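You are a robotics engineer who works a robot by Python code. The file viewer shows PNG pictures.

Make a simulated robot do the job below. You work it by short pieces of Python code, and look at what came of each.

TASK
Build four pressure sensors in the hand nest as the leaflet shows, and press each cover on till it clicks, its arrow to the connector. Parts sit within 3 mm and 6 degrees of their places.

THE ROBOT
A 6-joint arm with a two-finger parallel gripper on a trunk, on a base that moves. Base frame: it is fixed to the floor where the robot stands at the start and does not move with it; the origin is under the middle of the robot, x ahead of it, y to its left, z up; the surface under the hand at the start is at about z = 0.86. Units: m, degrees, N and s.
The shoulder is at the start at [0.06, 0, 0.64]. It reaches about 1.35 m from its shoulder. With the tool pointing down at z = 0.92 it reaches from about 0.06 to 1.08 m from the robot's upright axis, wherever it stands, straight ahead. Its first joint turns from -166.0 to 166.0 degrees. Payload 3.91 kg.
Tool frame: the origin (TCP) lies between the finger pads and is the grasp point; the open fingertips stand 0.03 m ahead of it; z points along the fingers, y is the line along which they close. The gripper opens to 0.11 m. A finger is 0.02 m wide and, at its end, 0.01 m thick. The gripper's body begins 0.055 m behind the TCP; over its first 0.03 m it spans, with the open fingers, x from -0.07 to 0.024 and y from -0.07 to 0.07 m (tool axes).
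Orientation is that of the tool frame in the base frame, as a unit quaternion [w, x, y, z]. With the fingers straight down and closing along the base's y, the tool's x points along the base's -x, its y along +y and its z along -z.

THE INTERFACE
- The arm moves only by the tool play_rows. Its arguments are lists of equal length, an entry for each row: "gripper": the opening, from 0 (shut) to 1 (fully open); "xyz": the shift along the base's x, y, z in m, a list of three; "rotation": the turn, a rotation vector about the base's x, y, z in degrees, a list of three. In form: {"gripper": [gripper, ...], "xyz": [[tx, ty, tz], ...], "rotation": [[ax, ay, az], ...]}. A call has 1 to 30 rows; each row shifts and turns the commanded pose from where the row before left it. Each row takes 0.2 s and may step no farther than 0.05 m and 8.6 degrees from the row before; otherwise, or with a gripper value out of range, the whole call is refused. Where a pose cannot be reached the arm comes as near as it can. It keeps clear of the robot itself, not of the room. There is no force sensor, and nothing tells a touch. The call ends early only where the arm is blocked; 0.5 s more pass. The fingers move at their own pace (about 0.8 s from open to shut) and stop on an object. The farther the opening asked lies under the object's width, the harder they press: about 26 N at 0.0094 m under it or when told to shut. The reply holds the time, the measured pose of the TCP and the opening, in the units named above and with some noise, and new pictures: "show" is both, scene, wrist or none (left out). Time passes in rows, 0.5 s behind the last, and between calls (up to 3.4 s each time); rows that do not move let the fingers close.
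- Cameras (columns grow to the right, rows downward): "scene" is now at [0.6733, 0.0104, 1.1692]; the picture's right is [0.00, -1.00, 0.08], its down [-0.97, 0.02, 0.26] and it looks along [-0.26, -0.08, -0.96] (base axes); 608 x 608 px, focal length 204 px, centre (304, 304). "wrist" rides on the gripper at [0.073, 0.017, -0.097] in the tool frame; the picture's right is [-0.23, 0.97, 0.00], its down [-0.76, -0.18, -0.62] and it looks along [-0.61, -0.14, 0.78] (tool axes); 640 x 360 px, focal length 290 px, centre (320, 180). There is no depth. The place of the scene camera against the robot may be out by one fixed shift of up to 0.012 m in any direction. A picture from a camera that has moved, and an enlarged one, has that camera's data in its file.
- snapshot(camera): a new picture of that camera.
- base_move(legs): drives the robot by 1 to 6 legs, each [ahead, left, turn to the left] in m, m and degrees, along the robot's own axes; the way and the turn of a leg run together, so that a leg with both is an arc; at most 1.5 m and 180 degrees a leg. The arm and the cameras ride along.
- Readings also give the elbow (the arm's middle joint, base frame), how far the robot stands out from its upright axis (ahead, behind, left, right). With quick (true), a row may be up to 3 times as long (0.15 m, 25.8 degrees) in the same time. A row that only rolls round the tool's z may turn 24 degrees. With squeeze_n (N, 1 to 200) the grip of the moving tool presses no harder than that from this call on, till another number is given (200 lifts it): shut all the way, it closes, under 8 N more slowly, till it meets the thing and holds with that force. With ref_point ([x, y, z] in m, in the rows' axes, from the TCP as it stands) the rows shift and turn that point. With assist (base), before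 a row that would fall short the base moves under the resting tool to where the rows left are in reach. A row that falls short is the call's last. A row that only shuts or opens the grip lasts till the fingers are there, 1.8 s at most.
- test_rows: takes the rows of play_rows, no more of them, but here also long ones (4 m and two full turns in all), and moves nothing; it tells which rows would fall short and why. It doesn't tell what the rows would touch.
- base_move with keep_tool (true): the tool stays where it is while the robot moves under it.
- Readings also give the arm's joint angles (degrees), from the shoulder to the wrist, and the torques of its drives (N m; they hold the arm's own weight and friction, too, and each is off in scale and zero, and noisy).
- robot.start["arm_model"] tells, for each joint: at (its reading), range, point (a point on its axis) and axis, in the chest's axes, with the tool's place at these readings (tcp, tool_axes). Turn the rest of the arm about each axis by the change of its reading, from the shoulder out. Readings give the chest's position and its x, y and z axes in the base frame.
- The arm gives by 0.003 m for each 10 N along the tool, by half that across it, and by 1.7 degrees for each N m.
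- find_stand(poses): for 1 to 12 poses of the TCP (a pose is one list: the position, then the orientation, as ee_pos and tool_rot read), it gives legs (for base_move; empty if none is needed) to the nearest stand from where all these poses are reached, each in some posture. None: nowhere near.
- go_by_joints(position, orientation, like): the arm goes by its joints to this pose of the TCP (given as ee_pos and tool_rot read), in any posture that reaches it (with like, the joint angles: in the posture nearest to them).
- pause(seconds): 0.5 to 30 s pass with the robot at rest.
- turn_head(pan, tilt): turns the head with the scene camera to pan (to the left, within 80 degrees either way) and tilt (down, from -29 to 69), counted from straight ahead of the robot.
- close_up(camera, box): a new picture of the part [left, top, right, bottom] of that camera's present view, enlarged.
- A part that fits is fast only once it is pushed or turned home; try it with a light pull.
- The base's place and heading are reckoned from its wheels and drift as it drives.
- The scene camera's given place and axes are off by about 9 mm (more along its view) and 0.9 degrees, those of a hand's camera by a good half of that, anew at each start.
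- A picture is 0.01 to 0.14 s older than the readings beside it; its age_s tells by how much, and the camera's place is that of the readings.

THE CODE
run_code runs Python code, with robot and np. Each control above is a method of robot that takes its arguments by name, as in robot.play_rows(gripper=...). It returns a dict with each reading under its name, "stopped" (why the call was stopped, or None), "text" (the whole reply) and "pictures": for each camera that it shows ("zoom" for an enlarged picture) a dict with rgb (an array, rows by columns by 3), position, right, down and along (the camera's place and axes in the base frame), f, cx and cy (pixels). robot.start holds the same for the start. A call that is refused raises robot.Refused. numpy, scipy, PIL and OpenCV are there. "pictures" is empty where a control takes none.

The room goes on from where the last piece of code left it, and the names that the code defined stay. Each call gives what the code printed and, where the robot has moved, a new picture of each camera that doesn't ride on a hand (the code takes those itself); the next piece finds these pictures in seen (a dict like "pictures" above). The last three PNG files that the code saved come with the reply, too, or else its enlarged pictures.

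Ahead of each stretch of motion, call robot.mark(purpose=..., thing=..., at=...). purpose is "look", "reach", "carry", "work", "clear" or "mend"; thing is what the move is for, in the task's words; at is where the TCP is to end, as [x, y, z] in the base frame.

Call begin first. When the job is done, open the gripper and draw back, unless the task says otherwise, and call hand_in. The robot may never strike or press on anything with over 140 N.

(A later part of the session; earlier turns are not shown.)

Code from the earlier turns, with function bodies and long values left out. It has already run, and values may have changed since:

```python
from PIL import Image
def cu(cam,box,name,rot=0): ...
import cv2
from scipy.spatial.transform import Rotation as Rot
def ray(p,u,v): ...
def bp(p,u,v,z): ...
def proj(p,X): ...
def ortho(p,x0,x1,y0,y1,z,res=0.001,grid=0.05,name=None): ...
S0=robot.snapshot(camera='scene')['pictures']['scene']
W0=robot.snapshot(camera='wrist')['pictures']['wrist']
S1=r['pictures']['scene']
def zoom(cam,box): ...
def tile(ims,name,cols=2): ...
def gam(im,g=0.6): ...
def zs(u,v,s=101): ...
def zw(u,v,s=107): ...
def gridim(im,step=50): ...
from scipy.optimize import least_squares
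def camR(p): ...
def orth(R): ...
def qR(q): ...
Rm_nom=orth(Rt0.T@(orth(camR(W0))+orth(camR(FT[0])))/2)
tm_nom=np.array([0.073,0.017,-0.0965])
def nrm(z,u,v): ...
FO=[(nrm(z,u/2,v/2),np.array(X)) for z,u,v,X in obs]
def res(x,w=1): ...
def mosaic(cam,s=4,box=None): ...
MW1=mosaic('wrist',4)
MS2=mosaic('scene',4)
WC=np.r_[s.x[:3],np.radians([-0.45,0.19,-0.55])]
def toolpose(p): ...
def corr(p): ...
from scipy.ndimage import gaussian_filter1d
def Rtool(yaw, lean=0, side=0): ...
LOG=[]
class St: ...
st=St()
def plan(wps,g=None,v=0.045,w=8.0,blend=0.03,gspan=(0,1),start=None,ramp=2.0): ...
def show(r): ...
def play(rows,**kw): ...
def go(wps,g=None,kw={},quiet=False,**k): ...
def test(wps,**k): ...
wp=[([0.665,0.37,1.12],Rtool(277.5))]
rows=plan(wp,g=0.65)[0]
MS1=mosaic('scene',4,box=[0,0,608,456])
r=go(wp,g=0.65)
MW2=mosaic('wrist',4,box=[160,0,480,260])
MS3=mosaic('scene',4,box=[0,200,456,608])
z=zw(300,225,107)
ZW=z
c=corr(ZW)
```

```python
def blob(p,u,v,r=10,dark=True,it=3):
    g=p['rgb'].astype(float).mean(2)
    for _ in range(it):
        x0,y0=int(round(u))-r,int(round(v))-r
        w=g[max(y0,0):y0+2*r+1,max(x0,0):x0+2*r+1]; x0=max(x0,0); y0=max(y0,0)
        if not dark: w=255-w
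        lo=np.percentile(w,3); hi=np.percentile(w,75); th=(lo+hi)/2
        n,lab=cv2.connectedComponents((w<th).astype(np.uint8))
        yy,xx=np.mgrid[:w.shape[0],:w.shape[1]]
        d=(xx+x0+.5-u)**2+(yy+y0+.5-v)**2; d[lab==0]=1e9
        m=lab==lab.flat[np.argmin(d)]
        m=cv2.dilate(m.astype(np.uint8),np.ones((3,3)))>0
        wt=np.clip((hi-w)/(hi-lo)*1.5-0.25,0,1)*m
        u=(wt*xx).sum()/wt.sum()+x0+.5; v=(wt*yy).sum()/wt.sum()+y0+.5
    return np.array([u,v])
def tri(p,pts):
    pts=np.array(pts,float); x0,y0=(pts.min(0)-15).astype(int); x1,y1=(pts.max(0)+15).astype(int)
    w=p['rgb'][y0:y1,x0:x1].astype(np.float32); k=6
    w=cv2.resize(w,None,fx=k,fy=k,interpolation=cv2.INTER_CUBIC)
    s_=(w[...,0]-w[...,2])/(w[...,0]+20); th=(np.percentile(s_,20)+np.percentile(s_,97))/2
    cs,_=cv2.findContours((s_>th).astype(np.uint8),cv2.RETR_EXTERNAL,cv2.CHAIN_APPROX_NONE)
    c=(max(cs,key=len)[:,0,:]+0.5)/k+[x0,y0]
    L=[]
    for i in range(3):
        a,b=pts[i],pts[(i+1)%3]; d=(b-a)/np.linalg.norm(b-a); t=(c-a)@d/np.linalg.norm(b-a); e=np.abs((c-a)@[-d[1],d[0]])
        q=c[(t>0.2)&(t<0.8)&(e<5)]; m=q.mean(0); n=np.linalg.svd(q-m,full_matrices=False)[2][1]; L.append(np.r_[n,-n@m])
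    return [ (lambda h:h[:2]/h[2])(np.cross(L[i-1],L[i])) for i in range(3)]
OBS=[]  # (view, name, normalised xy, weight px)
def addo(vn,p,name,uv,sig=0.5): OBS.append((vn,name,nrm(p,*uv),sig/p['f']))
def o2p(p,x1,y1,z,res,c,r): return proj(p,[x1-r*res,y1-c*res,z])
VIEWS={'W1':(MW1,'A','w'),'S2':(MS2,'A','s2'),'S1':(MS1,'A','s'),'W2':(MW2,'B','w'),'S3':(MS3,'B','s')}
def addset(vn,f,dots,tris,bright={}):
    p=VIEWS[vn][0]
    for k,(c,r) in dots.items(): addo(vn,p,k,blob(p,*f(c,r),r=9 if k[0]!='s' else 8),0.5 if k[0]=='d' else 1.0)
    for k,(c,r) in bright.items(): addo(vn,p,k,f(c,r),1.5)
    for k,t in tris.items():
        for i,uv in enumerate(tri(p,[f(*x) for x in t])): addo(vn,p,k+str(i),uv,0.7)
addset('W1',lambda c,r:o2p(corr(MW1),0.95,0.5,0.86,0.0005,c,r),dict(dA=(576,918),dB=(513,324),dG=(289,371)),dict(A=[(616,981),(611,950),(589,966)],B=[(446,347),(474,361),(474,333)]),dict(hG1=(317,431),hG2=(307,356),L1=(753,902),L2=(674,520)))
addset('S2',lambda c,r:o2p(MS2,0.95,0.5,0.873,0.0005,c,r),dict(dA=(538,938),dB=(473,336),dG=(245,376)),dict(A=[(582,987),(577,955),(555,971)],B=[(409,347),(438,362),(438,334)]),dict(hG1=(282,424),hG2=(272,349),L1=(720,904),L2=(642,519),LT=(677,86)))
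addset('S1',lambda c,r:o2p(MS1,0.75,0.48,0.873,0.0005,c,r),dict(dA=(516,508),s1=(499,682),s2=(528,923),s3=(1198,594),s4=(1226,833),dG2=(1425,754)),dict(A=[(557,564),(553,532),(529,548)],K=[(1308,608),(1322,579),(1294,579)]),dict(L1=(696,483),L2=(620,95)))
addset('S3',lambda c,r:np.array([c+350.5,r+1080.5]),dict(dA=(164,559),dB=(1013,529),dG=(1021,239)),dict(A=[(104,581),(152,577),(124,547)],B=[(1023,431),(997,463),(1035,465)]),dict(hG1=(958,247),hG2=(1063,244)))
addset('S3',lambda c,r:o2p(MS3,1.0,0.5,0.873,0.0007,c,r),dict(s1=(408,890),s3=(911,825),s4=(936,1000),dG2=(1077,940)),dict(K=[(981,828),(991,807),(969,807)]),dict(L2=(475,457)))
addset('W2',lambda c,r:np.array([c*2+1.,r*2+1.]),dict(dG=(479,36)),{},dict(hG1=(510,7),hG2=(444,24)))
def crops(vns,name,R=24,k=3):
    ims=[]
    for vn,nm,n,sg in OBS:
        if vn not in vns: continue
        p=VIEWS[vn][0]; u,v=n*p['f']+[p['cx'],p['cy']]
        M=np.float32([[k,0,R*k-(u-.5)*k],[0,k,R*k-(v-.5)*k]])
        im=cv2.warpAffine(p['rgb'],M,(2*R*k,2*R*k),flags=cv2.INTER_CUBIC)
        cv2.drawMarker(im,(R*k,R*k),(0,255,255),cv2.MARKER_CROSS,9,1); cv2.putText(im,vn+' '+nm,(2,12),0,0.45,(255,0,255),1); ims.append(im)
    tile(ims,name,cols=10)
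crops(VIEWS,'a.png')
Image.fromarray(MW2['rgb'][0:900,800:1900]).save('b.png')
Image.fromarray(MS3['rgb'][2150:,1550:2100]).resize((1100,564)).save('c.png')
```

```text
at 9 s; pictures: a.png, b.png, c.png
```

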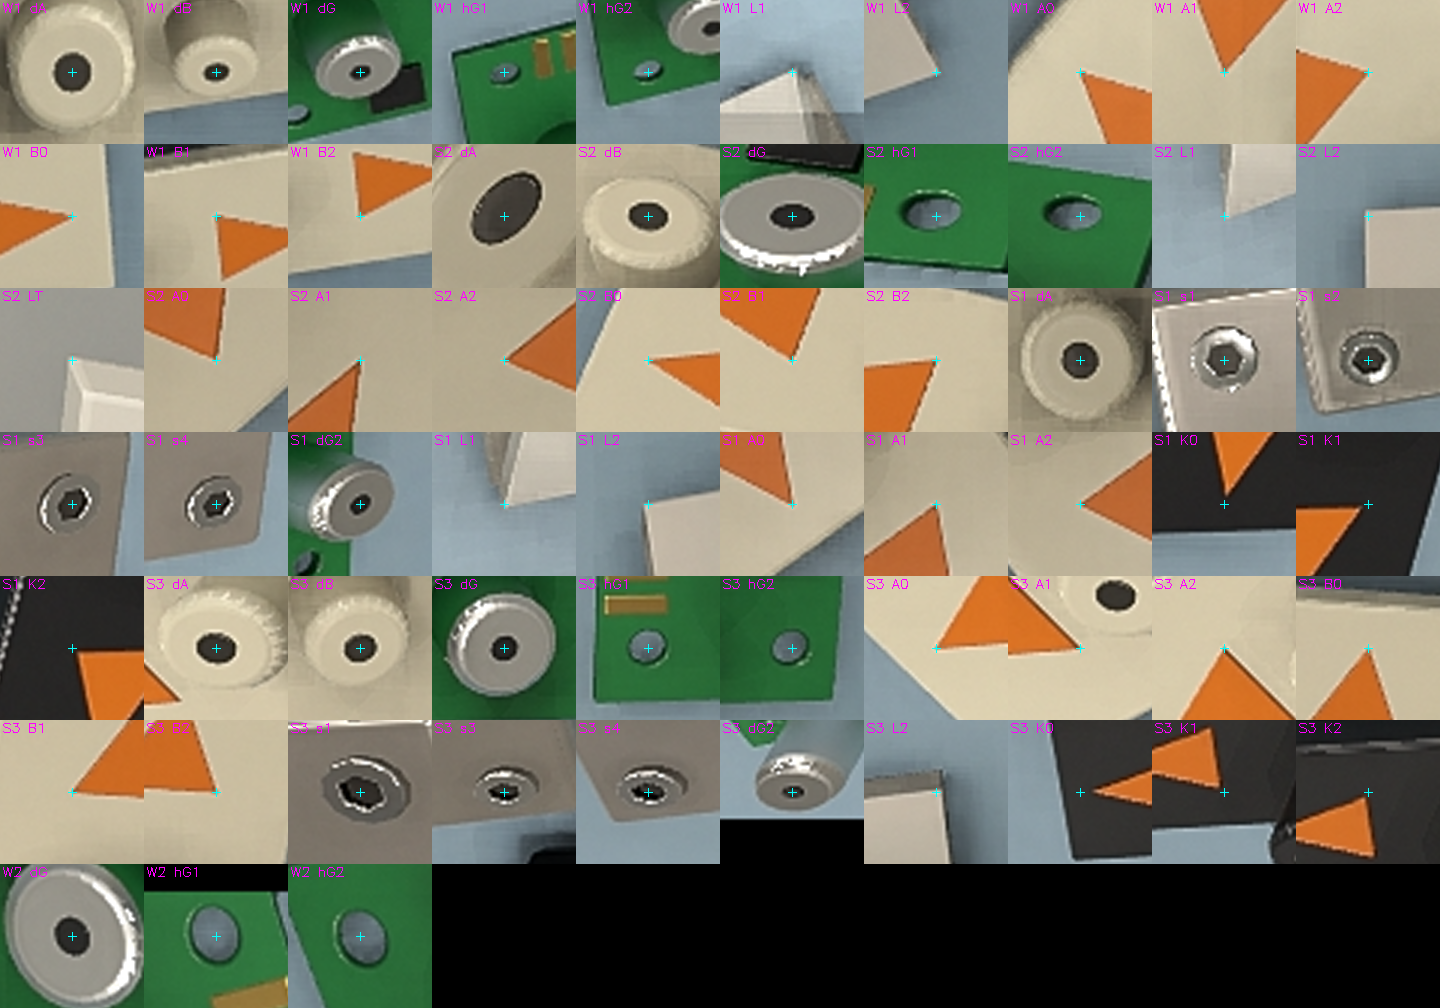

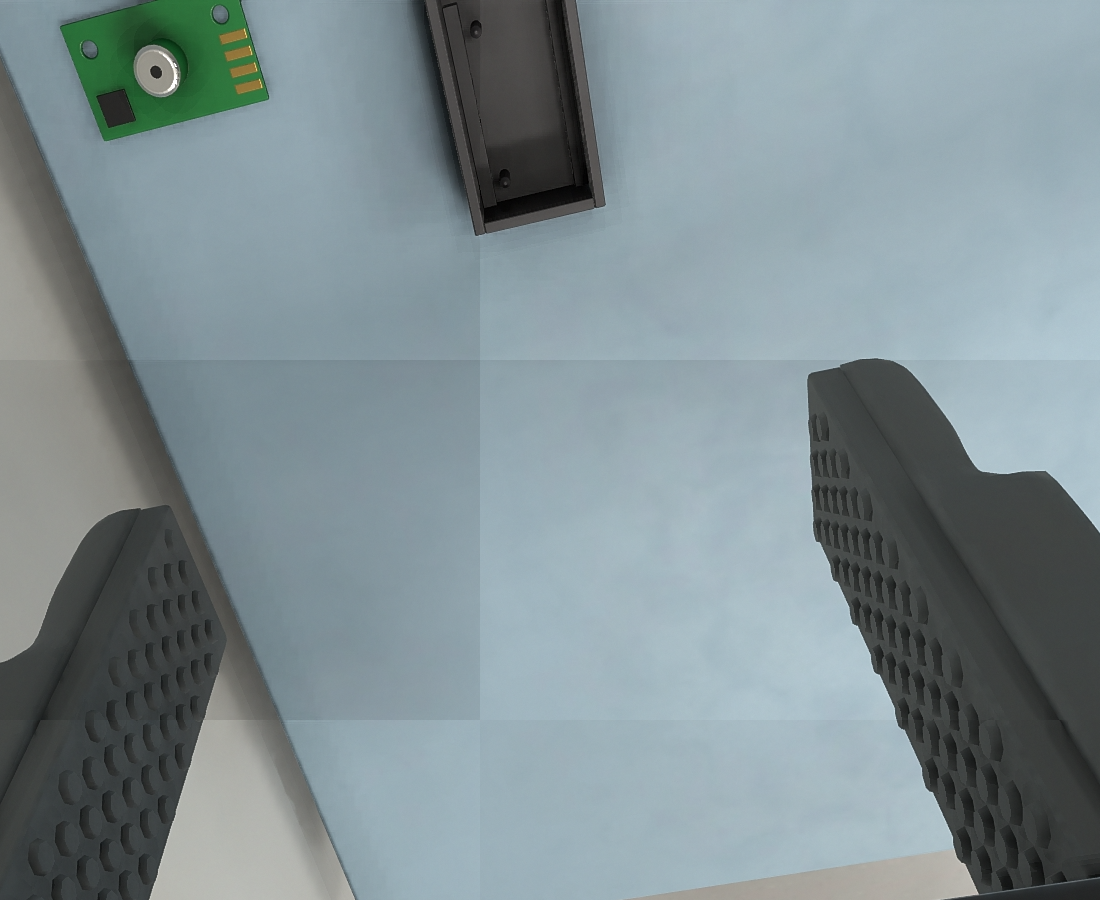

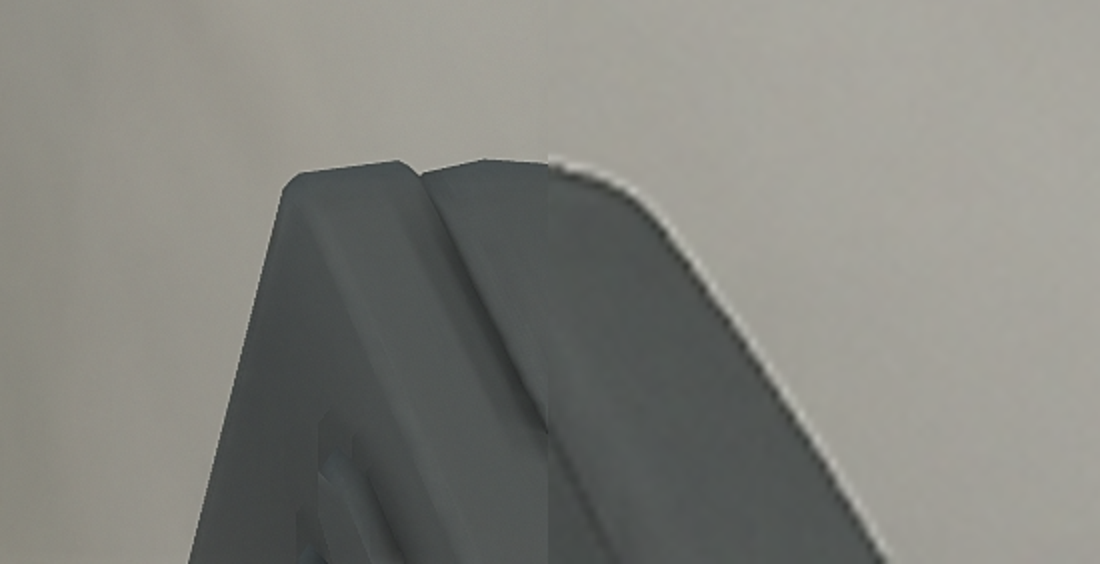

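```python
OBS=[o for o in OBS if o[1][0]!='K']
tB,RB=toolpose(MW2); Rs_nom=RB.T@orth(camR(MS3)); ts_nom=RB.T@(MS3['position']-tB)
tA,RA=toolpose(MW1)
print(tB,LOG[-1]['ee_pos'],ts_nom,RA.T@(MS1['position']-tA),Rot.from_matrix(Rs_nom.T@RA.T@orth(camR(MS1))).as_rotvec(degrees=True))
FING=[('w',n,X*[100,0,0]+[0,np.sign(X[1]),0],0.1103) for n,X in FO]
for (u,v),sx,sy in [((808,375),1,1),((169,504),1,-1),((227,639),-1,-1)]:
    FING.append(('w',nrm(MW2,u+800.5,v+.5),np.array([sx,sy,0]),0.0713))
FING.append(('s',nrm(MS3,1550+286/2,2150+176/2),np.array([-1,-1,0]),0.0713))
def rv(x): return Rot.from_rotvec(x).as_matrix()
def bundle(x0=None,sp=0.0004,sr=0.06,verbose=True,extra=None):
    names=sorted({o[1] for o in OBS if sum(q[1]==o[1] for q in OBS)>1}); poses=sorted({v[1] for v in VIEWS.values()})
    ob=[o for o in OBS if o[1] in names]
    P0=[]
    for nme in names:
        if nme in PTS: P0.append(PTS[nme]); continue
        o=[o for o in ob if o[1]==nme][0]; p=VIEWS[o[0]][0]
        P0.append(bp(p,*(o[2]*p['f']+[p['cx'],p['cy']]),0.87))
    n0=21; n1=n0+6*len(poses)
    x=np.r_[CAL if x0 is None else x0,np.zeros(6*len(poses)),np.ravel(P0)]
    RC={k:orth(camR(v[0])) for k,v in VIEWS.items()}
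    def cams(x):
        C={}
        for k,(p,ps,ty) in VIEWS.items():
            e=x[n0+6*poses.index(ps):][:6]; Rc=RC[k]; t=np.array(p['position'])
            if ty=='w': t=t+Rc@Rm_nom.T@x[0:3]; R=Rc@rv(x[3:6])
            else:
                t=t+Rc@Rs_nom.T@x[6:9]; R=Rc@rv(x[9:12])
                if ty=='s2': t=t+x[15:18]; R=R@rv(x[18:21])
            c=np.array(p['position'])
            C[k]=(c+rv(e[3:])@(t-c)+e[:3],rv(e[3:])@R)
        return C
    vi=[o[0] for o in ob]; pi=[names.index(o[1]) for o in ob]; N=np.array([o[2] for o in ob]); SG=np.array([o[3] for o in ob])
    def res(x):
        C=cams(x); P=x[n1:].reshape(-1,3)
        T=np.array([C[k][0] for k in vi]); R=np.array([C[k][1] for k in vi])
        c=np.einsum('nji,nj->ni',R,P[pi]-T); o=list(((c[:,:2]/c[:,2:]-N)/SG[:,None]).ravel())
        for ty,n,sg,w in FING:
            X=np.array([sg[0]*(0.01+x[12]),sg[1]*(w/2+x[14]),0.03+x[13]])
            if ty=='w': c=(Rm_nom@rv(x[3:6])).T@(X-tm_nom-x[:3]); s_=0.00012
            else: c=(Rs_nom@rv(x[9:12])).T@(X-ts_nom-x[6:9]); s_=0.0003
            o+=list((c[:2]/c[2]-n)*c[2]/s_)
        o+=list(x[:3]/0.005)+list(x[3:6]/np.radians(0.6))+list(x[6:9]/0.012)+list(x[9:12]/np.radians(1))+[x[12]/0.001,x[13]/0.003,x[14]/0.001]+list(x[15:18]/0.006)+list(x[18:21]/np.radians(0.1))
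        E=x[n0:n1].reshape(-1,6); o+=list((E[:,:3]/sp).ravel())+list((E[:,3:]/np.radians(sr)).ravel())
        if extra: o+=list(extra(dict(zip(names,P))))
        return np.array(o)
    s=least_squares(res,x,x_scale=0.001,loss='soft_l1',f_scale=2.0)
    x=s.x; sd=np.sqrt(np.diag(np.linalg.inv(s.jac.T@s.jac)))
    if verbose:
        print('cost',s.cost,len(s.fun))
        print('w',(x[:3]*1e3).round(2),np.degrees(x[3:6]).round(2),'+-',(sd[:3]*1e3).round(2),np.degrees(sd[3:6]).round(2))
        print('s',(x[6:9]*1e3).round(2),np.degrees(x[9:12]).round(2),'+-',(sd[6:9]*1e3).round(2),np.degrees(sd[9:12]).round(2))
        print('finger',(x[12:15]*1e3).round(2),(sd[12:15]*1e3).round(2),'s2',(x[15:18]*1e3).round(1))
        for i,k in enumerate(poses): print(k,(x[n0+6*i:][:3]*1e3).round(2),np.degrees(x[n0+6*i+3:][:3]).round(2))
        for i,k in enumerate(names): print(k,x[n1+3*i:][:3].round(4),(sd[n1+3*i:][:3]*1e3).round(1),end=' | ')
        print('\nbad',[(vi[i],names[pi[i]],s.fun[2*i:2*i+2].round(1)) for i in range(len(vi)) if np.abs(s.fun[2*i:2*i+2]).max()>3],'fing',s.fun[2*len(vi):][:2*len(FING)].round(1))
    return x[:n0],dict(zip(names,x[n1:].reshape(-1,3))),cams(x)
PTS={}; CAL=np.r_[WC,np.zeros(15)]
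CAL,PTS,CAMS=bundle()
```

```text
[0.66331995 0.3697481  1.11934301] [0.6627, 0.3698, 1.1203] [-0.08006837 -0.00955885 -0.0138687 ] [-0.08044067 -0.00942309 -0.01261298] [ 0.04031656 -0.17506929  0.00199119]
cost 156.8287277012629 159
w [-7.5  -5.54  1.54] [-0.12  0.97 -0.3 ] +- [0.36 0.46 2.84] [0.15 0.16 0.07]
s [14.51 -3.74 17.74] [ 0.25 -0.09  0.06] +- [0.72 0.6  2.84] [0.14 0.11 0.14]
finger [-0.25 -3.42  1.04] [0.07 2.82 0.22] s2 [-6.4  2.   3.7]
A [ 0.45 -1.56 -0.95] [ 0.14 -0.04  0.07]
B [-0.45  1.56  0.95] [-0.01 -0.04 -0.26]
A0 [0.4581 0.1962 0.87  ] [0.6 1.1 3.1] | A1 [0.4734 0.1987 0.8701] [0.6 1.1 3.1] | A2 [0.4653 0.21   0.8701] [0.6 1.1 3.1] | B0 [0.7601 0.28   0.8768] [1.  1.2 3.1] | B1 [0.7536 0.2663 0.8762] [0.9 1.2 3.1] | B2 [0.7669 0.2664 0.8766] [1.  1.2 3.1] | L1 [0.4971 0.1301 0.8667] [0.7 1.3 3.3] | L2 [0.6827 0.1685 0.8669] [0.9 1.3 3.1] | dA [0.4849 0.2157 0.8805] [0.6 1.1 3.1] | dB [0.7605 0.2471 0.8855] [0.9 1.2 3.1] | dG [0.7424 0.352  0.8843] [0.9 1.1 3.1] | dG2 [ 0.3729 -0.1987  0.878 ] [2.  4.4 4. ] | hG1 [0.7263 0.3426 0.871 ] [1.  1.2 3.2] | hG2 [0.7615 0.3471 0.8722] [1.1 1.2 3.2] | s1 [0.4044 0.2244 0.8778] [0.8 1.1 3.1] | s3 [ 0.4455 -0.0971  0.8772] [1.2 2.8 3.6] | s4 [ 0.3372 -0.1063  0.8799] [1.9 3.1 3.7] | 
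bad [('W1', 'dG', array([-4.3,  2.5])), ('S2', 'dA', array([-0.1, -3.6])), ('S1', 'L2', array([-3.5, -1. ])), ('S1', 'A0', array([4.4, 0.3])), ('S1', 'A1', array([ 3.1, -0.7])), ('S3', 'dA', array([-5.9, -0.2])), ('S3', 'dG', array([-16. ,  -1.5])), ('S3', 'hG1', array([-5.7, -1.3])), ('S3', 'hG2', array([-3.9, -0.6]))] fing [-0.3 -0.5 -0.3 -1.7  0.1  1.1 -0.2  0.9  0.  -2.   0.2  0.5  0.1  0.5
 -2.3  0.8]
at 9 s; pictures: none, as the robot has not moved
```

```python
from scipy.ndimage import map_coordinates
def edgepts(p,a,b,n=25,hw=14,ch=None):
    a=np.array(a,float);b=np.array(b,float);d=(b-a)/np.linalg.norm(b-a);nn=np.array([-d[1],d[0]])
    im=p['rgb'].astype(np.float32); g=(im[...,2]-im[...,0])/(im.mean(2)+10) if ch is None else im.mean(2)
    out=[]
    s_=np.arange(-hw,hw+.01,0.25)
    for t in np.linspace(0,1,n):
        c=a+(b-a)*t
        pr=np.mean([map_coordinates(g,[c[1]+k*d[1]+s_*nn[1]-.5,c[0]+k*d[0]+s_*nn[0]-.5],order=1) for k in range(-5,6)],0)
        gr=np.abs(gaussian_filter1d(pr,4,order=1)); i=np.argmax(gr); out.append(c+s_[i]*nn)
    return np.array(out)
def straight(q):
    m=q.mean(0); V=np.linalg.svd(q-m)[2]; return ((q-m)@V[1]).round(1)
print(straight(edgepts(MS3,[400.5*4,20],[343*4,2410],hw=25)))
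print(straight(edgepts(MS1,[30*4,466*4],[605*4,371*4],hw=25)))
print(straight(edgepts(MS2,[20,221*4],[230*4,256*4],hw=25)))
print(straight(edgepts(MW2,[780,10],[1160,910],hw=20)))
print(straight(edgepts(MW1,[130,1110],[2400,795],hw=40,ch=1)))
```

```text
[ 1.4  0.2  0.3 -0.5 -0.7 -1.7  0.1  0.2  0.2 -0.   0.  -0.2  0.1  0.1
 -0.1  0.2 -0.   0.2  0.  -0.2  0.1  0.1  0.2 -0.3  0.2]
[-1.2 -1.  -1.3  0.9  0.8  0.8  0.7  0.7  0.6  0.1  0.5 -1.3  0.2 -0.6
  0.3  0.3  0.2  0.2  0.1 -0.2 -0.3  0.2  0.1 -0.4 -0.5]
[-0.  -0.1  0.1  0.1 -0.  -0.1  0.1  0.1  0.  -0.  -0.1 -0.2  0.  -0.
 -0.1  0.1 -0.2  0.  -0.1  0.1  0.1  0.  -0.   0.2 -0.1]
[ 0.1 -0.1 -0.1 -0.1  0.2 -0.3 -0.3 -0.   0.2  0.2  0.3  0.3  0.   0.1
  0.1 -0.2  0.1 -0.1  0.1 -0.1 -0.1 -0.1 -0.1 -0.  -0. ]
[ 33.6  -0.8  34.6 -11.3 -12.9 -11.8 -11.   -8.9  -7.7  -6.9  -6.   -5.2
  -5.1  -4.   -3.1  -1.7  -1.1  -0.    0.8   1.7   2.8   4.7   5.5   6.4
   7.3]
at 9 s; pictures: none, as the robot has not moved
```

```python
def bundle(sp=0.0006,sr=0.1,verbose=True,extra=None,sf=0.01,show_pts=True):
    from collections import Counter
    from scipy.sparse import lil_matrix
    cnt=Counter(o[1] for o in OBS)
    names=sorted(k for k in cnt if cnt[k]>1); poses=sorted({v[1] for v in VIEWS.values()})
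    ob=[o for o in OBS if o[1] in names]
    P0=[]
    for nme in names:
        if nme in PTS: P0.append(PTS[nme]); continue
        o=[o for o in ob if o[1]==nme][0]; p=VIEWS[o[0]][0]
        P0.append(bp(p,*(o[2]*p['f']+[p['cx'],p['cy']]),0.87))
    n0=23; n1=n0+6*len(poses)
    x=np.r_[np.r_[CAL,0,0][:23],np.zeros(6*len(poses)),np.ravel(P0)]
    RC={k:orth(camR(v[0])) for k,v in VIEWS.items()}
    TP={k:(np.array(v[0]['position'])-RC[k]@Rm_nom.T@tm_nom if v[2]=='w' else np.array(v[0]['position'])-RC[k]@Rs_nom.T@ts_nom) for k,v in VIEWS.items()}
    for k,v in VIEWS.items():
        if v[2]=='s2': TP[k]=tA
    def cams(x):
        C={}
        for k,(p,ps,ty) in VIEWS.items():
            e=x[n0+6*poses.index(ps):][:6]; Rc=RC[k]; t=np.array(p['position'])
            if ty=='w': t=t+Rc@Rm_nom.T@x[0:3]; R=Rc@rv(x[3:6])
            else:
                t=t+Rc@Rs_nom.T@x[6:9]; R=Rc@rv(x[9:12])
                if ty=='s2': t=t+x[15:18]; R=R@rv(x[18:21])
            c=TP[k]; E=rv(e[3:])
            C[k]=(c+E@(t-c)+e[:3],E@R)
        return C
    vi=[o[0] for o in ob]; pi=[names.index(o[1]) for o in ob]; N=np.array([o[2] for o in ob]); SG=np.array([o[3] for o in ob])
    isw=np.array([VIEWS[k][2]=='w' for k in vi])
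    def res(x):
        C=cams(x); P=x[n1:].reshape(-1,3)
        T=np.array([C[k][0] for k in vi]); R=np.array([C[k][1] for k in vi])
        fs=np.where(isw,1+x[21],1+x[22])[:,None]
        c=np.einsum('nji,nj->ni',R,P[pi]-T); o=list(((c[:,:2]/c[:,2:]*fs-N)/SG[:,None]).ravel())
        Rw=Rm_nom@rv(x[3:6]); Rs=Rs_nom@rv(x[9:12])
        for ty,n,sg,w in FING:
            X=np.array([sg[0]*(0.01+x[12]),sg[1]*(w/2+x[14]),0.03+x[13]])
            if ty=='w': c=Rw.T@(X-tm_nom-x[:3]); s_=0.00012; f=1+x[21]
            else: c=Rs.T@(X-ts_nom-x[6:9]); s_=0.0005; f=1+x[22]
            o+=list((c[:2]/c[2]*f-n)*c[2]/s_)
        o+=list(x[:3]/0.005)+list(x[3:6]/np.radians(0.6))+list(x[6:9]/0.012)+list(x[9:12]/np.radians(1))+[x[12]/0.001,x[13]/0.003,x[14]/0.001]+list(x[15:18]/0.008)+list(x[18:21]/np.radians(0.5))+list(x[21:23]/sf)
        E=x[n0:n1].reshape(-1,6); o+=list((E[:,:3]/sp).ravel())+list((E[:,3:]/np.radians(sr)).ravel())
        if extra: o+=list(extra(dict(zip(names,P))))
        return np.array(o)
    s=least_squares(res,x,x_scale=0.001,loss='soft_l1',f_scale=2.0,max_nfev=60)
    x=s.x; sd=np.sqrt(np.diag(np.linalg.inv(s.jac.T@s.jac)))
    if verbose:
        print('cost',round(s.cost,1),len(s.fun),len(x),'focal',x[21:23].round(4),sd[21:23].round(4))
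        print('w',(x[:3]*1e3).round(2),np.degrees(x[3:6]).round(2),'+-',(sd[:3]*1e3).round(2),np.degrees(sd[3:6]).round(2))
        print('s',(x[6:9]*1e3).round(2),np.degrees(x[9:12]).round(2),'+-',(sd[6:9]*1e3).round(2),np.degrees(sd[9:12]).round(2))
        print('finger',(x[12:15]*1e3).round(2),(sd[12:15]*1e3).round(2),'s2',(x[15:18]*1e3).round(1),np.degrees(x[18:21]).round(2))
        for i,k in enumerate(poses): print(k,(x[n0+6*i:][:3]*1e3).round(2),np.degrees(x[n0+6*i+3:][:3]).round(2))
        if show_pts:
            for i,k in enumerate(names): print(k,x[n1+3*i:][:3].round(4),end=' | ')
        print('\nbad',[(vi[i],names[pi[i]],s.fun[2*i:2*i+2].round(1)) for i in range(len(vi)) if np.abs(s.fun[2*i:2*i+2]).max()>3],'fing',s.fun[2*len(vi):][:2*len(FING)].round(1))
    return x[:n0],dict(zip(names,x[n1:].reshape(-1,3))),cams(x)
VIEWS['S1']=(MS1,'A2','s')
_=bundle(sf=1e-5); CAL,PTS,CAMS=bundle(sf=0.02)
```

```text
cost 36.2 167 92 focal [ 0. -0.] [0. 0.]
w [-8.62 -3.55  3.2 ] [ 0.04  0.19 -0.62] +- [0.44 0.44 2.75] [0.16 0.16 0.06]
s [ 8.42  0.56 17.16] [-0.38  0.4  -0.32] +- [0.87 0.68 2.75] [0.16 0.14 0.15]
finger [-0.31 -2.28  0.79] [0.07 2.72 0.24] s2 [-5.9 -5.   1.8] [-0.24 -0.13 -0.35]
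A [ 1.91  1.05 -0.42] [ 0.14 -0.05 -0.03]
A2 [-1.66 -4.2   0.35] [-0.19  0.08 -0.02]
B [-0.04  0.38  0.06] [ 0.01 -0.02  0.01]
A0 [0.4579 0.1949 0.8702] | A1 [0.4732 0.1973 0.8701] | A2 [0.4651 0.2087 0.8701] | B0 [0.7627 0.2776 0.8709] | B1 [0.7559 0.2637 0.8709] | B2 [0.7696 0.2638 0.8709] | L1 [0.4968 0.1281 0.867 ] | L2 [0.6835 0.1664 0.8655] | dA [0.4849 0.2144 0.8802] | dB [0.7629 0.2443 0.8807] | dG [0.7464 0.3514 0.8762] | dG2 [ 0.3706 -0.2167  0.8761] | hG1 [0.7296 0.3416 0.8635] | hG2 [0.7658 0.3462 0.8636] | s1 [0.4032 0.2222 0.8769] | s3 [ 0.4462 -0.1058  0.8774] | s4 [ 0.3331 -0.1214  0.8771] | 
bad [] fing [ 0.2  0.3  1.1  0.2  0.4  0.3 -0.  -0.2 -1.7 -0.9 -0.2  0.2 -0.   0.
 -0.1 -0.1]
cost 32.0 167 92 focal [0.0179 0.003 ] [0.0064 0.007 ]
w [-6.64 -3.79  1.41] [ 0.01  0.41 -0.56] +- [0.83 0.47 2.7 ] [0.18 0.18 0.07]
s [ 7.92  0.68 17.52] [-0.35  0.29 -0.34] +- [1.17 0.74 2.67] [0.16 0.17 0.15]
finger [-0.23 -1.61  1.02] [0.07 2.6  0.23] s2 [-5.7 -4.2  0.1] [-0.39 -0.06 -0.36]
A [ 1.48  2.3  -0.07] [ 0.22 -0.07  0.01]
A2 [-1.27 -2.59  0.2 ] [-0.18  0.1   0.01]
B [-0.06  0.02 -0.13] [-0.   -0.04 -0.02]
A0 [0.459  0.1972 0.8714] | A1 [0.4743 0.1996 0.8712] | A2 [0.4662 0.2108 0.8713] | B0 [0.7611 0.2791 0.8717] | B1 [0.7544 0.2654 0.8717] | B2 [0.7679 0.2654 0.8717] | L1 [0.4978 0.131  0.8681] | L2 [0.6828 0.169  0.8666] | dA [0.4858 0.2165 0.8812] | dB [0.7613 0.2461 0.8814] | dG [0.745  0.3521 0.8773] | dG2 [ 0.3736 -0.2079  0.8781] | hG1 [0.7283 0.3425 0.8647] | hG2 [0.7642 0.3471 0.8647] | s1 [0.4049 0.2243 0.8781] | s3 [ 0.4478 -0.0998  0.8788] | s4 [ 0.3364 -0.1143  0.8791] | 
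bad [] fing [-0.3  0.7  1.   0.1  0.6 -0.  -0.2 -0.1 -0.8 -1.  -0.  -0.  -0.2  0.2
  0.4 -0. ]
at 9 s; pictures: none, as the robot has not moved
```

```python
CAL,PTS,CAMS=bundle(sf=1e-5,verbose=False)
def corr(p,ty=None):
    if ty is None: ty='w' if p['rgb'].shape[0]!=p['rgb'].shape[1] else 's'
    Rc=orth(camR(p)); t=np.array(p['position'])
    if ty=='w': t=t+Rc@Rm_nom.T@CAL[0:3]; R=Rc@rv(CAL[3:6]); f=p['f']*(1+CAL[21])
    else: t=t+Rc@Rs_nom.T@CAL[6:9]; R=Rc@rv(CAL[9:12]); f=p['f']*(1+CAL[22])
    q=dict(p); q.update(position=t,right=R[:,0],down=R[:,1],along=R[:,2],f=f); return q
def vcam(k):
    q=dict(VIEWS[k][0]); t,R=CAMS[k]; q.update(position=t,right=R[:,0],down=R[:,1],along=R[:,2],f=q['f']*(1+CAL[21 if VIEWS[k][2]=='w' else 22])); return q
def triang(lst):
    A=np.zeros((3,3));b=np.zeros(3)
    for p,u,v in lst:
        d=ray(p,u,v);d/=np.linalg.norm(d);M=np.eye(3)-np.outer(d,d);A+=M;b+=M@p['position']
    X=np.linalg.solve(A,b); return X,[ (proj(p,X)-[u,v]).round(1) for p,u,v in lst]
a,b=vcam('S3'),vcam('W2')
print(triang([(a,350+673,1080+80),(b,800+605,206)]),triang([(a,350+797,1080+79),(b,800+476,235)]))
for u,v in [(673,80),(797,79),(683,292),(799,290)]: print(bp(a,u+350,v+1080,0.884).round(4))
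# leaflet top corner
print(triang([(vcam('S2'),*(o[2]*MS2['f']+1216)) for o in OBS if o[1]=='LT']+[(corr(W0),607,161)]))
```

```text
(array([0.63343828, 0.39185531, 0.88392701]), [array([-1.2, -0.2]), array([-1.3, -0. ])]) (array([0.66842307, 0.39632461, 0.88369903]), [array([-1.1, -0.1]), array([-1.1,  0.1])])
[0.6338 0.3918 0.884 ]
[0.6687 0.3964 0.884 ]
[0.6418 0.3263 0.884 ]
[0.677  0.3303 0.884 ]
(array([0.64475791, 0.15787639, 1.12627177]), [array([-1.7,  8.8]), array([0.4, 1.4])])
at 9 s; pictures: none, as the robot has not moved
```

```python
robot.mark(purpose='reach',thing='housing',at=[0.6553,0.3612,0.90])
r=go([([0.657,0.3612,0.935],Rtool(277.1))],g=0.52)
MW3=mosaic('wrist',4,box=[0,0,640,260]); MS4=mosaic('scene',4,box=[152,300,608,608]); MW3['r']=MS4['r']=LOG[-1]
print(toolpose(MW3)[0])
Image.fromarray(gam(MW3['rgb'][0:1000,400:2000],0.7)).save('a.png')
Image.fromarray(gam(MS4['rgb'][1300:,700:2200],0.7)).save('b.png')
```

```text
7 rows
t 11.5 pos [0.655, 0.3612, 0.9344] cmd [0.657  0.3612 0.935 ] w 0.0574 stop None
 rot err [-0.34  0.3   0.19] q [-12.9, 17.5, 0.0, 82.3, -0.3, 80.2, -84.3] tq [0.11, -43.33, 0.53, -21.37, -0.04, 0.2, -0.18] out [0.874, 0.305, 0.305, 0.305] elbow [0.1116, 0.2394, 1.1918]
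[0.65432689 0.36226814 0.93365712]
at 12 s; pictures: scene, a.png, b.png
```

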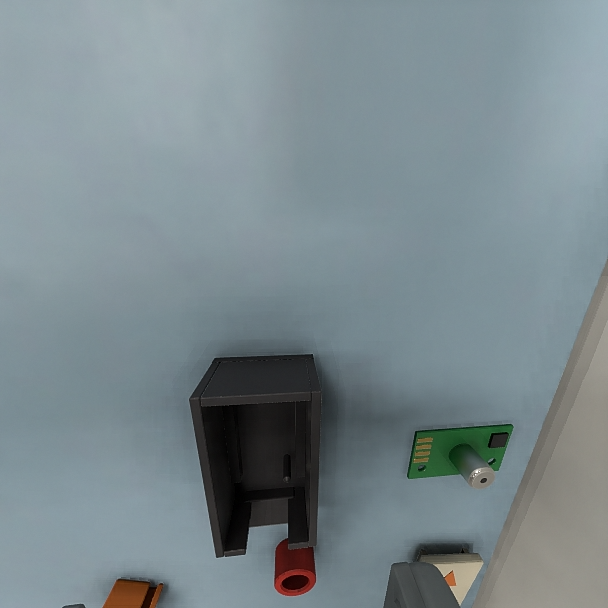

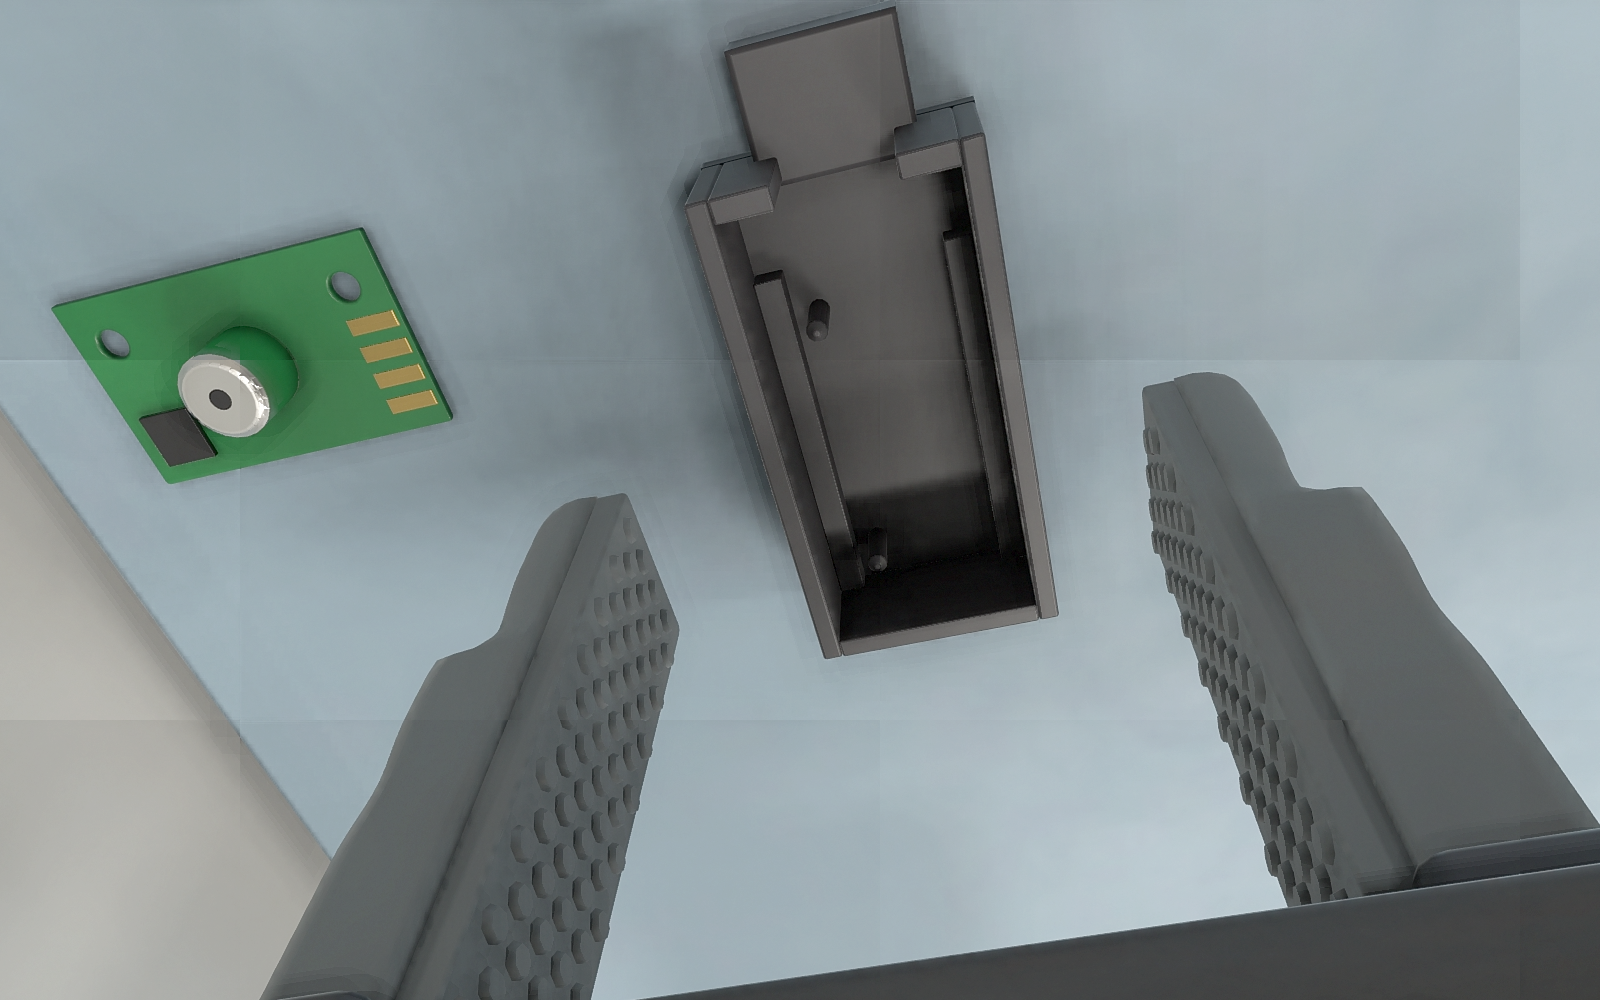

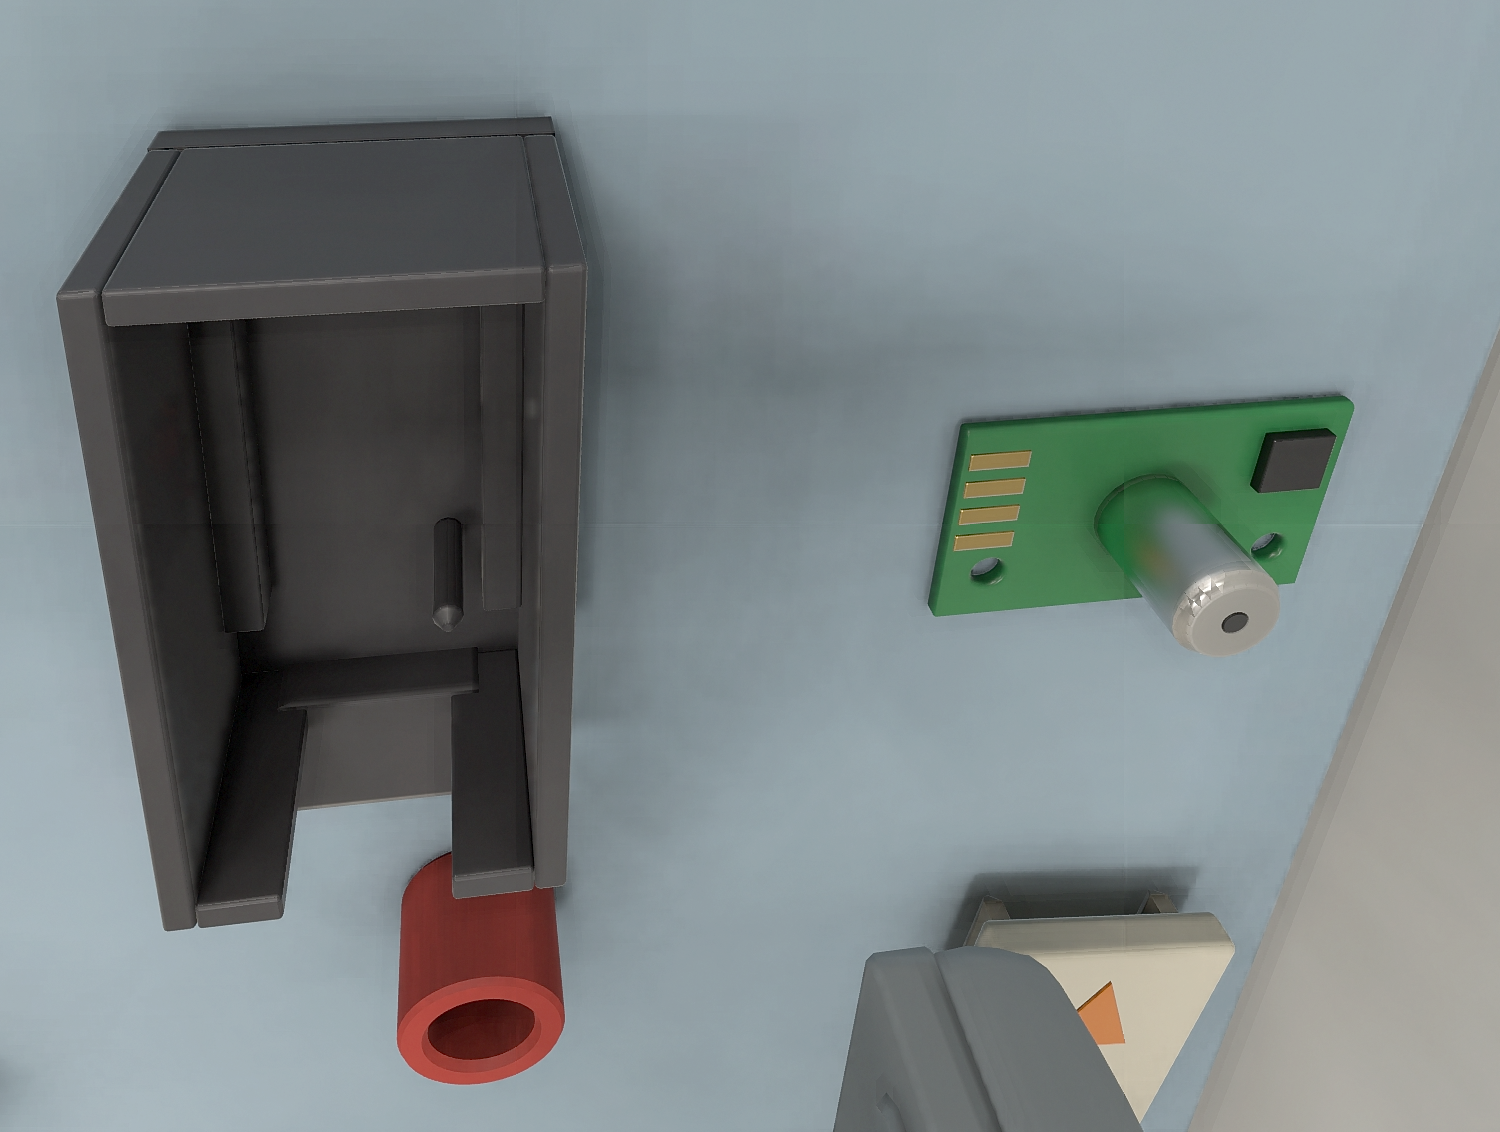

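```python
VIEWS['W3']=(MW3,'C','w'); VIEWS['S4']=(MS4,'C','s')
addset('W3',lambda c,r:np.array([c+400.5,r+.5]),dict(dG=(220,399)),{},dict(hG1=(344,287),hG2=(113,344),Hfp=(685,206),Hfm=(984,133),Hrp=(824,659),Hrm=(1058,615),Hpin=(818,329),Hs1=(770,187),Hs2=(774,210),Hs3=(898,154),Hs4=(902,178),G1=(362,228),G2=(453,418),G3=(51,309),G4=(169,484)))
addset('S4',lambda c,r:np.array([c+700.5,r+1300.5]),{},dict(),dict(hG1=(987,572),hG2=(1267,547),Hfp=(566,886),Hfm=(165,931),Hrp=(586,265),Hrm=(57,294),Hpin=(447,626),Hs1=(454,897),Hs2=(453,877),Hs3=(282,918),Hs4=(280,897),G1=(934,616),G2=(967,423),G3=(1296,583),G4=(1354,402),B0=(1112,984)))
addo('S4',MS4,'dG',blob(MS4,1934,1922,r=22))
OBS=[o for o in OBS if not(o[0]=='W3' and o[1]=='dG')]; addo('W3',MW3,'dG',blob(MW3,620,399,r=20))
addset('S3',lambda c,r:np.array([c+350.5,r+1080.5]),{},{},dict(Hfp=(799,290),Hfm=(683,292),Hrp=(797,79),Hrm=(673,80)))
addset('W2',lambda c,r:np.array([c+800.5,r+.5]),{},{},dict(Hrp=(476,235),Hrm=(605,206)))
for (u,v),sx,sy in [((1142,387),1,1),((626,493),1,-1),((680,630),-1,-1)]:
    FING.append(('w',nrm(MW3,u+400.5,v+.5),np.array([sx,sy,0]),0.0574))
FING.append(('s',nrm(MS4,700+868,1300+955),np.array([-1,-1,0]),0.0574))
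OBS0=list(OBS); OBS=[o for o in OBS if o[0] not in('S1','S2')]
_=bundle(sf=0.02,show_pts=False); CAL,PTS,CAMS=bundle(sf=1e-5)
crops(['W3','S4'],'a.png')
```

```text
cost 12.7 203 122 focal [0.0077 0.004 ] [0.005  0.0044]
w [-7.53 -4.42  2.64] [-0.    0.58 -0.53] +- [0.48 0.33 2.74] [0.13 0.13 0.06]
s [ 6.53  1.9  16.67] [-0.34  0.34 -0.5 ] +- [0.36 0.22 2.72] [0.17 0.13 0.12]
finger [-0.26 -1.81  0.87] [0.05 2.7  0.13] s2 [-0. -0.  0.] [ 0. -0.  0.]
A [-0.24  0.22 -0.12] [0.01 0.04 0.02]
A2 [-0.  0.  0.] [-0.  0.  0.]
B [0.25 0.07 0.12] [ 0.   -0.01  0.05]
C [-0.   -0.29 -0.  ] [ 0.01 -0.01 -0.02]

bad [] fing [-0.   0.7  0.6  0.2  0.3  0.2 -0.3  0.2 -0.8 -0.9  0.3  0.   0.2  0.3
  0.8 -0.2  0.2  0.2  0.1 -0.5 -0.3 -0.5  0.8 -0.2]
cost 14.0 203 122 focal [0. 0.] [0. 0.]
w [-8.03 -4.25  3.3 ] [-0.08  0.48 -0.55] +- [0.31 0.32 2.76] [0.11 0.12 0.05]
s [ 6.5   1.92 16.86] [-0.5   0.42 -0.46] +- [0.32 0.22 2.76] [0.13 0.11 0.11]
finger [-0.26 -2.03  0.88] [0.05 2.75 0.13] s2 [ 0. -0.  0.] [ 0. -0.  0.]
A [-0.24  0.08 -0.24] [-0.02  0.06 -0.01]
A2 [-0. -0.  0.] [-0. -0.  0.]
B [0.13 0.3  0.03] [ 0.02 -0.    0.05]
C [ 0.11 -0.39  0.21] [ 0.02 -0.01 -0.01]
A0 [0.4559 0.1941 0.8699] | A1 [0.4713 0.1966 0.8697] | A2 [0.4631 0.2079 0.8697] | B0 [0.7622 0.2779 0.8701] | B1 [0.7554 0.264  0.87  ] | B2 [0.7692 0.2641 0.8699] | G1 [0.7239 0.335  0.863 ] | G2 [0.7206 0.363  0.862 ] | G3 [0.771  0.3415 0.8633] | G4 [0.7674 0.3691 0.8628] | Hfm [0.6409 0.3265 0.8834] | Hfp [0.6761 0.3311 0.8834] | Hpin [0.6631 0.35   0.8745] | Hrm [0.6322 0.3925 0.883 ] | Hrp [0.6675 0.3972 0.8829] | Hs1 [0.666  0.3299 0.8834] | Hs2 [0.6657 0.3325 0.8833] | Hs3 [0.6508 0.3277 0.8834] | Hs4 [0.6505 0.3304 0.8832] | L2 [0.6828 0.166  0.865 ] | dA [0.4831 0.2137 0.8797] | dB [0.7625 0.2444 0.8798] | dG [0.7458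 0.3521 0.8749] | hG1 [0.7289 0.3422 0.8631] | hG2 [0.7649 0.3471 0.863 ] | 
bad [] fing [ 0.2  0.6  0.6  0.3  0.5  0.2  0.2 -0.  -0.9 -0.9  0.1  0.1  0.2  0.2
  0.9 -0.1  0.   0.2 -0.2 -0.4 -0.4 -0.6  1.  -0.1]
at 12 s; pictures: a.png
```

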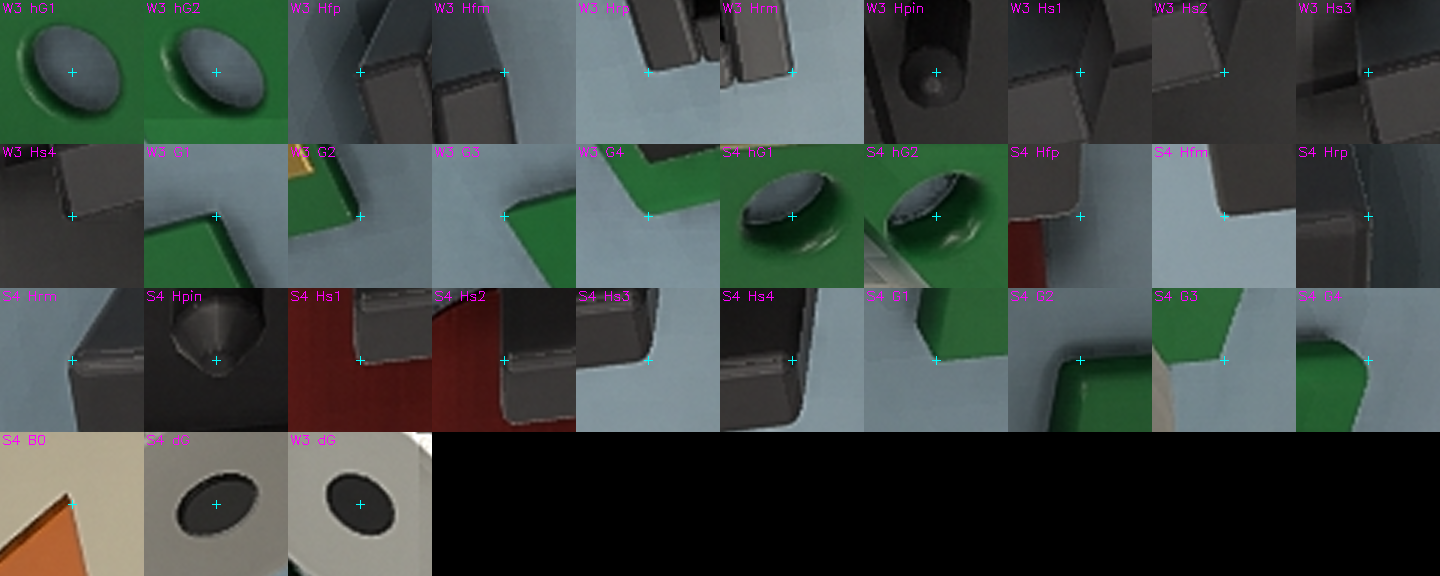

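```python
def T(x,y,z,yaw,R=None):
    M=np.eye(4); M[:3,:3]=Rot.from_euler('z',yaw,degrees=True).as_matrix() if R is None else R; M[:3,3]=[x,y,z]; return M
def incam(p,M):
    # camera expressed in the object's frame M
    R=M[:3,:3].T; q=dict(p); q.update(position=R@(np.array(p['position'])-M[:3,3]),right=R@p['right'],down=R@p['down'],along=R@p['along']); return q
def hit(p,u,v,ax,val):
    d=ray(p,u,v); o=np.array(p['position']); return o+d*(val-o[ax])/d[ax]
c=np.mean([PTS[k] for k in('Hfm','Hfp','Hrm','Hrp')],0); d=PTS['Hfm']+PTS['Hfp']-PTS['Hrm']-PTS['Hrp']; yaw=np.degrees(np.arctan2(d[1],d[0]))
MH=T(c[0],c[1],c[2]-0.022,yaw); print(c,yaw)
w=incam(vcam('W3'),MH); s4=incam(vcam('S4'),MH)
mm=lambda X:(np.array(X)*1e3).round(2)
for k in PTS:
    if k[0]=='H': print(k,mm(MH[:3,:3].T@(PTS[k]-MH[:3,3])))
W=lambda u,v:(w,u+400.5,v+.5); S=lambda u,v:(s4,u+700.5,v+1300.5)
print('bottom rear',mm(hit(*S(552,117),0,-0.0333)),mm(hit(*S(159,132),0,-0.0333)),'floor top',mm(hit(*S(553,134),0,-0.0333)))
print('bottom front',mm(hit(*W(973,97),0,0.0333)),mm(hit(*W(704,166),0,0.0333)))
print('tongue in top',mm(hit(*S(478,691),0,0.0305)),mm(hit(*S(282,709),0,0.0305)),mm(hit(*S(477,648),2,0.0025)),mm(hit(*S(280,672),2,0.0025)))
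print('tongue at wall',mm(hit(*W(914,122),0,0.0333)),mm(hit(*W(752,161),0,0.0333)))
for z in (0.005,0.006,0.007): print('tongue front',mm(hit(*W(727,53),2,z)),mm(hit(*W(893,12),2,z)),mm(hit(*S(297,809),2,z)))
print('ledge',mm(triang([W(783,279),S(483,610)])[0]),mm(triang([W(945,240),S(265,630)])[0]))
print('pin1',mm(triang([W(817,335),S(447,630)])[0]),'pin2',mm(hit(*W(877,566),2,0.0135)))
print('wall',mm(hit(*S(100,293),2,0.022)),mm(hit(*S(106,326),2,0.022)),mm(hit(*S(543,301),2,0.022)),mm(hit(*W(842,641),2,0.022)),mm(hit(*W(1036,606),2,0.022)))
```

```text
[0.65415672 0.36181354 0.88318287] -82.51637170384285
Hfm [ 33.33 -17.78  22.17]
Hfp [33.34 17.78 22.24]
Hpin [12.88  7.32 13.34]
Hrm [-33.31 -17.81  21.82]
Hrp [-33.36  17.81  21.76]
Hs1 [33.15  7.54 22.2 ]
Hs2 [30.59  7.6  22.1 ]
Hs3 [33.35 -7.72 22.18]
Hs4 [30.72 -7.7  22.06]
bottom rear [-33.3   18.03   1.08] [-33.3  -17.98   1.15] floor top [-33.3   17.74   4.12]
bottom front [ 33.3  -17.81   1.58] [33.3  17.71  3.07]
tongue in top [30.5  10.34  8.21] [ 30.5  -10.13   8.16] [33.12 10.44  2.5 ] [ 34.08 -11.66   2.5 ]
tongue at wall [ 33.3  -10.01   7.56] [33.3  10.88  7.06]
tongue front [45.22 10.7   5.  ] [45.   -9.91  5.  ] [ 52.29 -10.54   5.  ]
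tongue front [45.34 10.55  6.  ] [45.12 -9.92  6.  ] [ 50.36 -10.24   6.  ]
tongue front [45.46 10.41  7.  ] [45.24 -9.94  7.  ] [48.44 -9.95  7.  ]
ledge [18.69 10.86  8.3 ] [ 18.89 -11.08   8.27]
pin1 [12.36  7.43 14.04] pin2 [-24.07   7.59  13.5 ]
wall [-33.36 -14.99  22.  ] [-30.7  -14.93  22.  ] [-30.75  14.77  22.  ] [-30.65  14.46  22.  ] [-30.87 -14.81  22.  ]
at 12 s; pictures: none, as the robot has not moved
```

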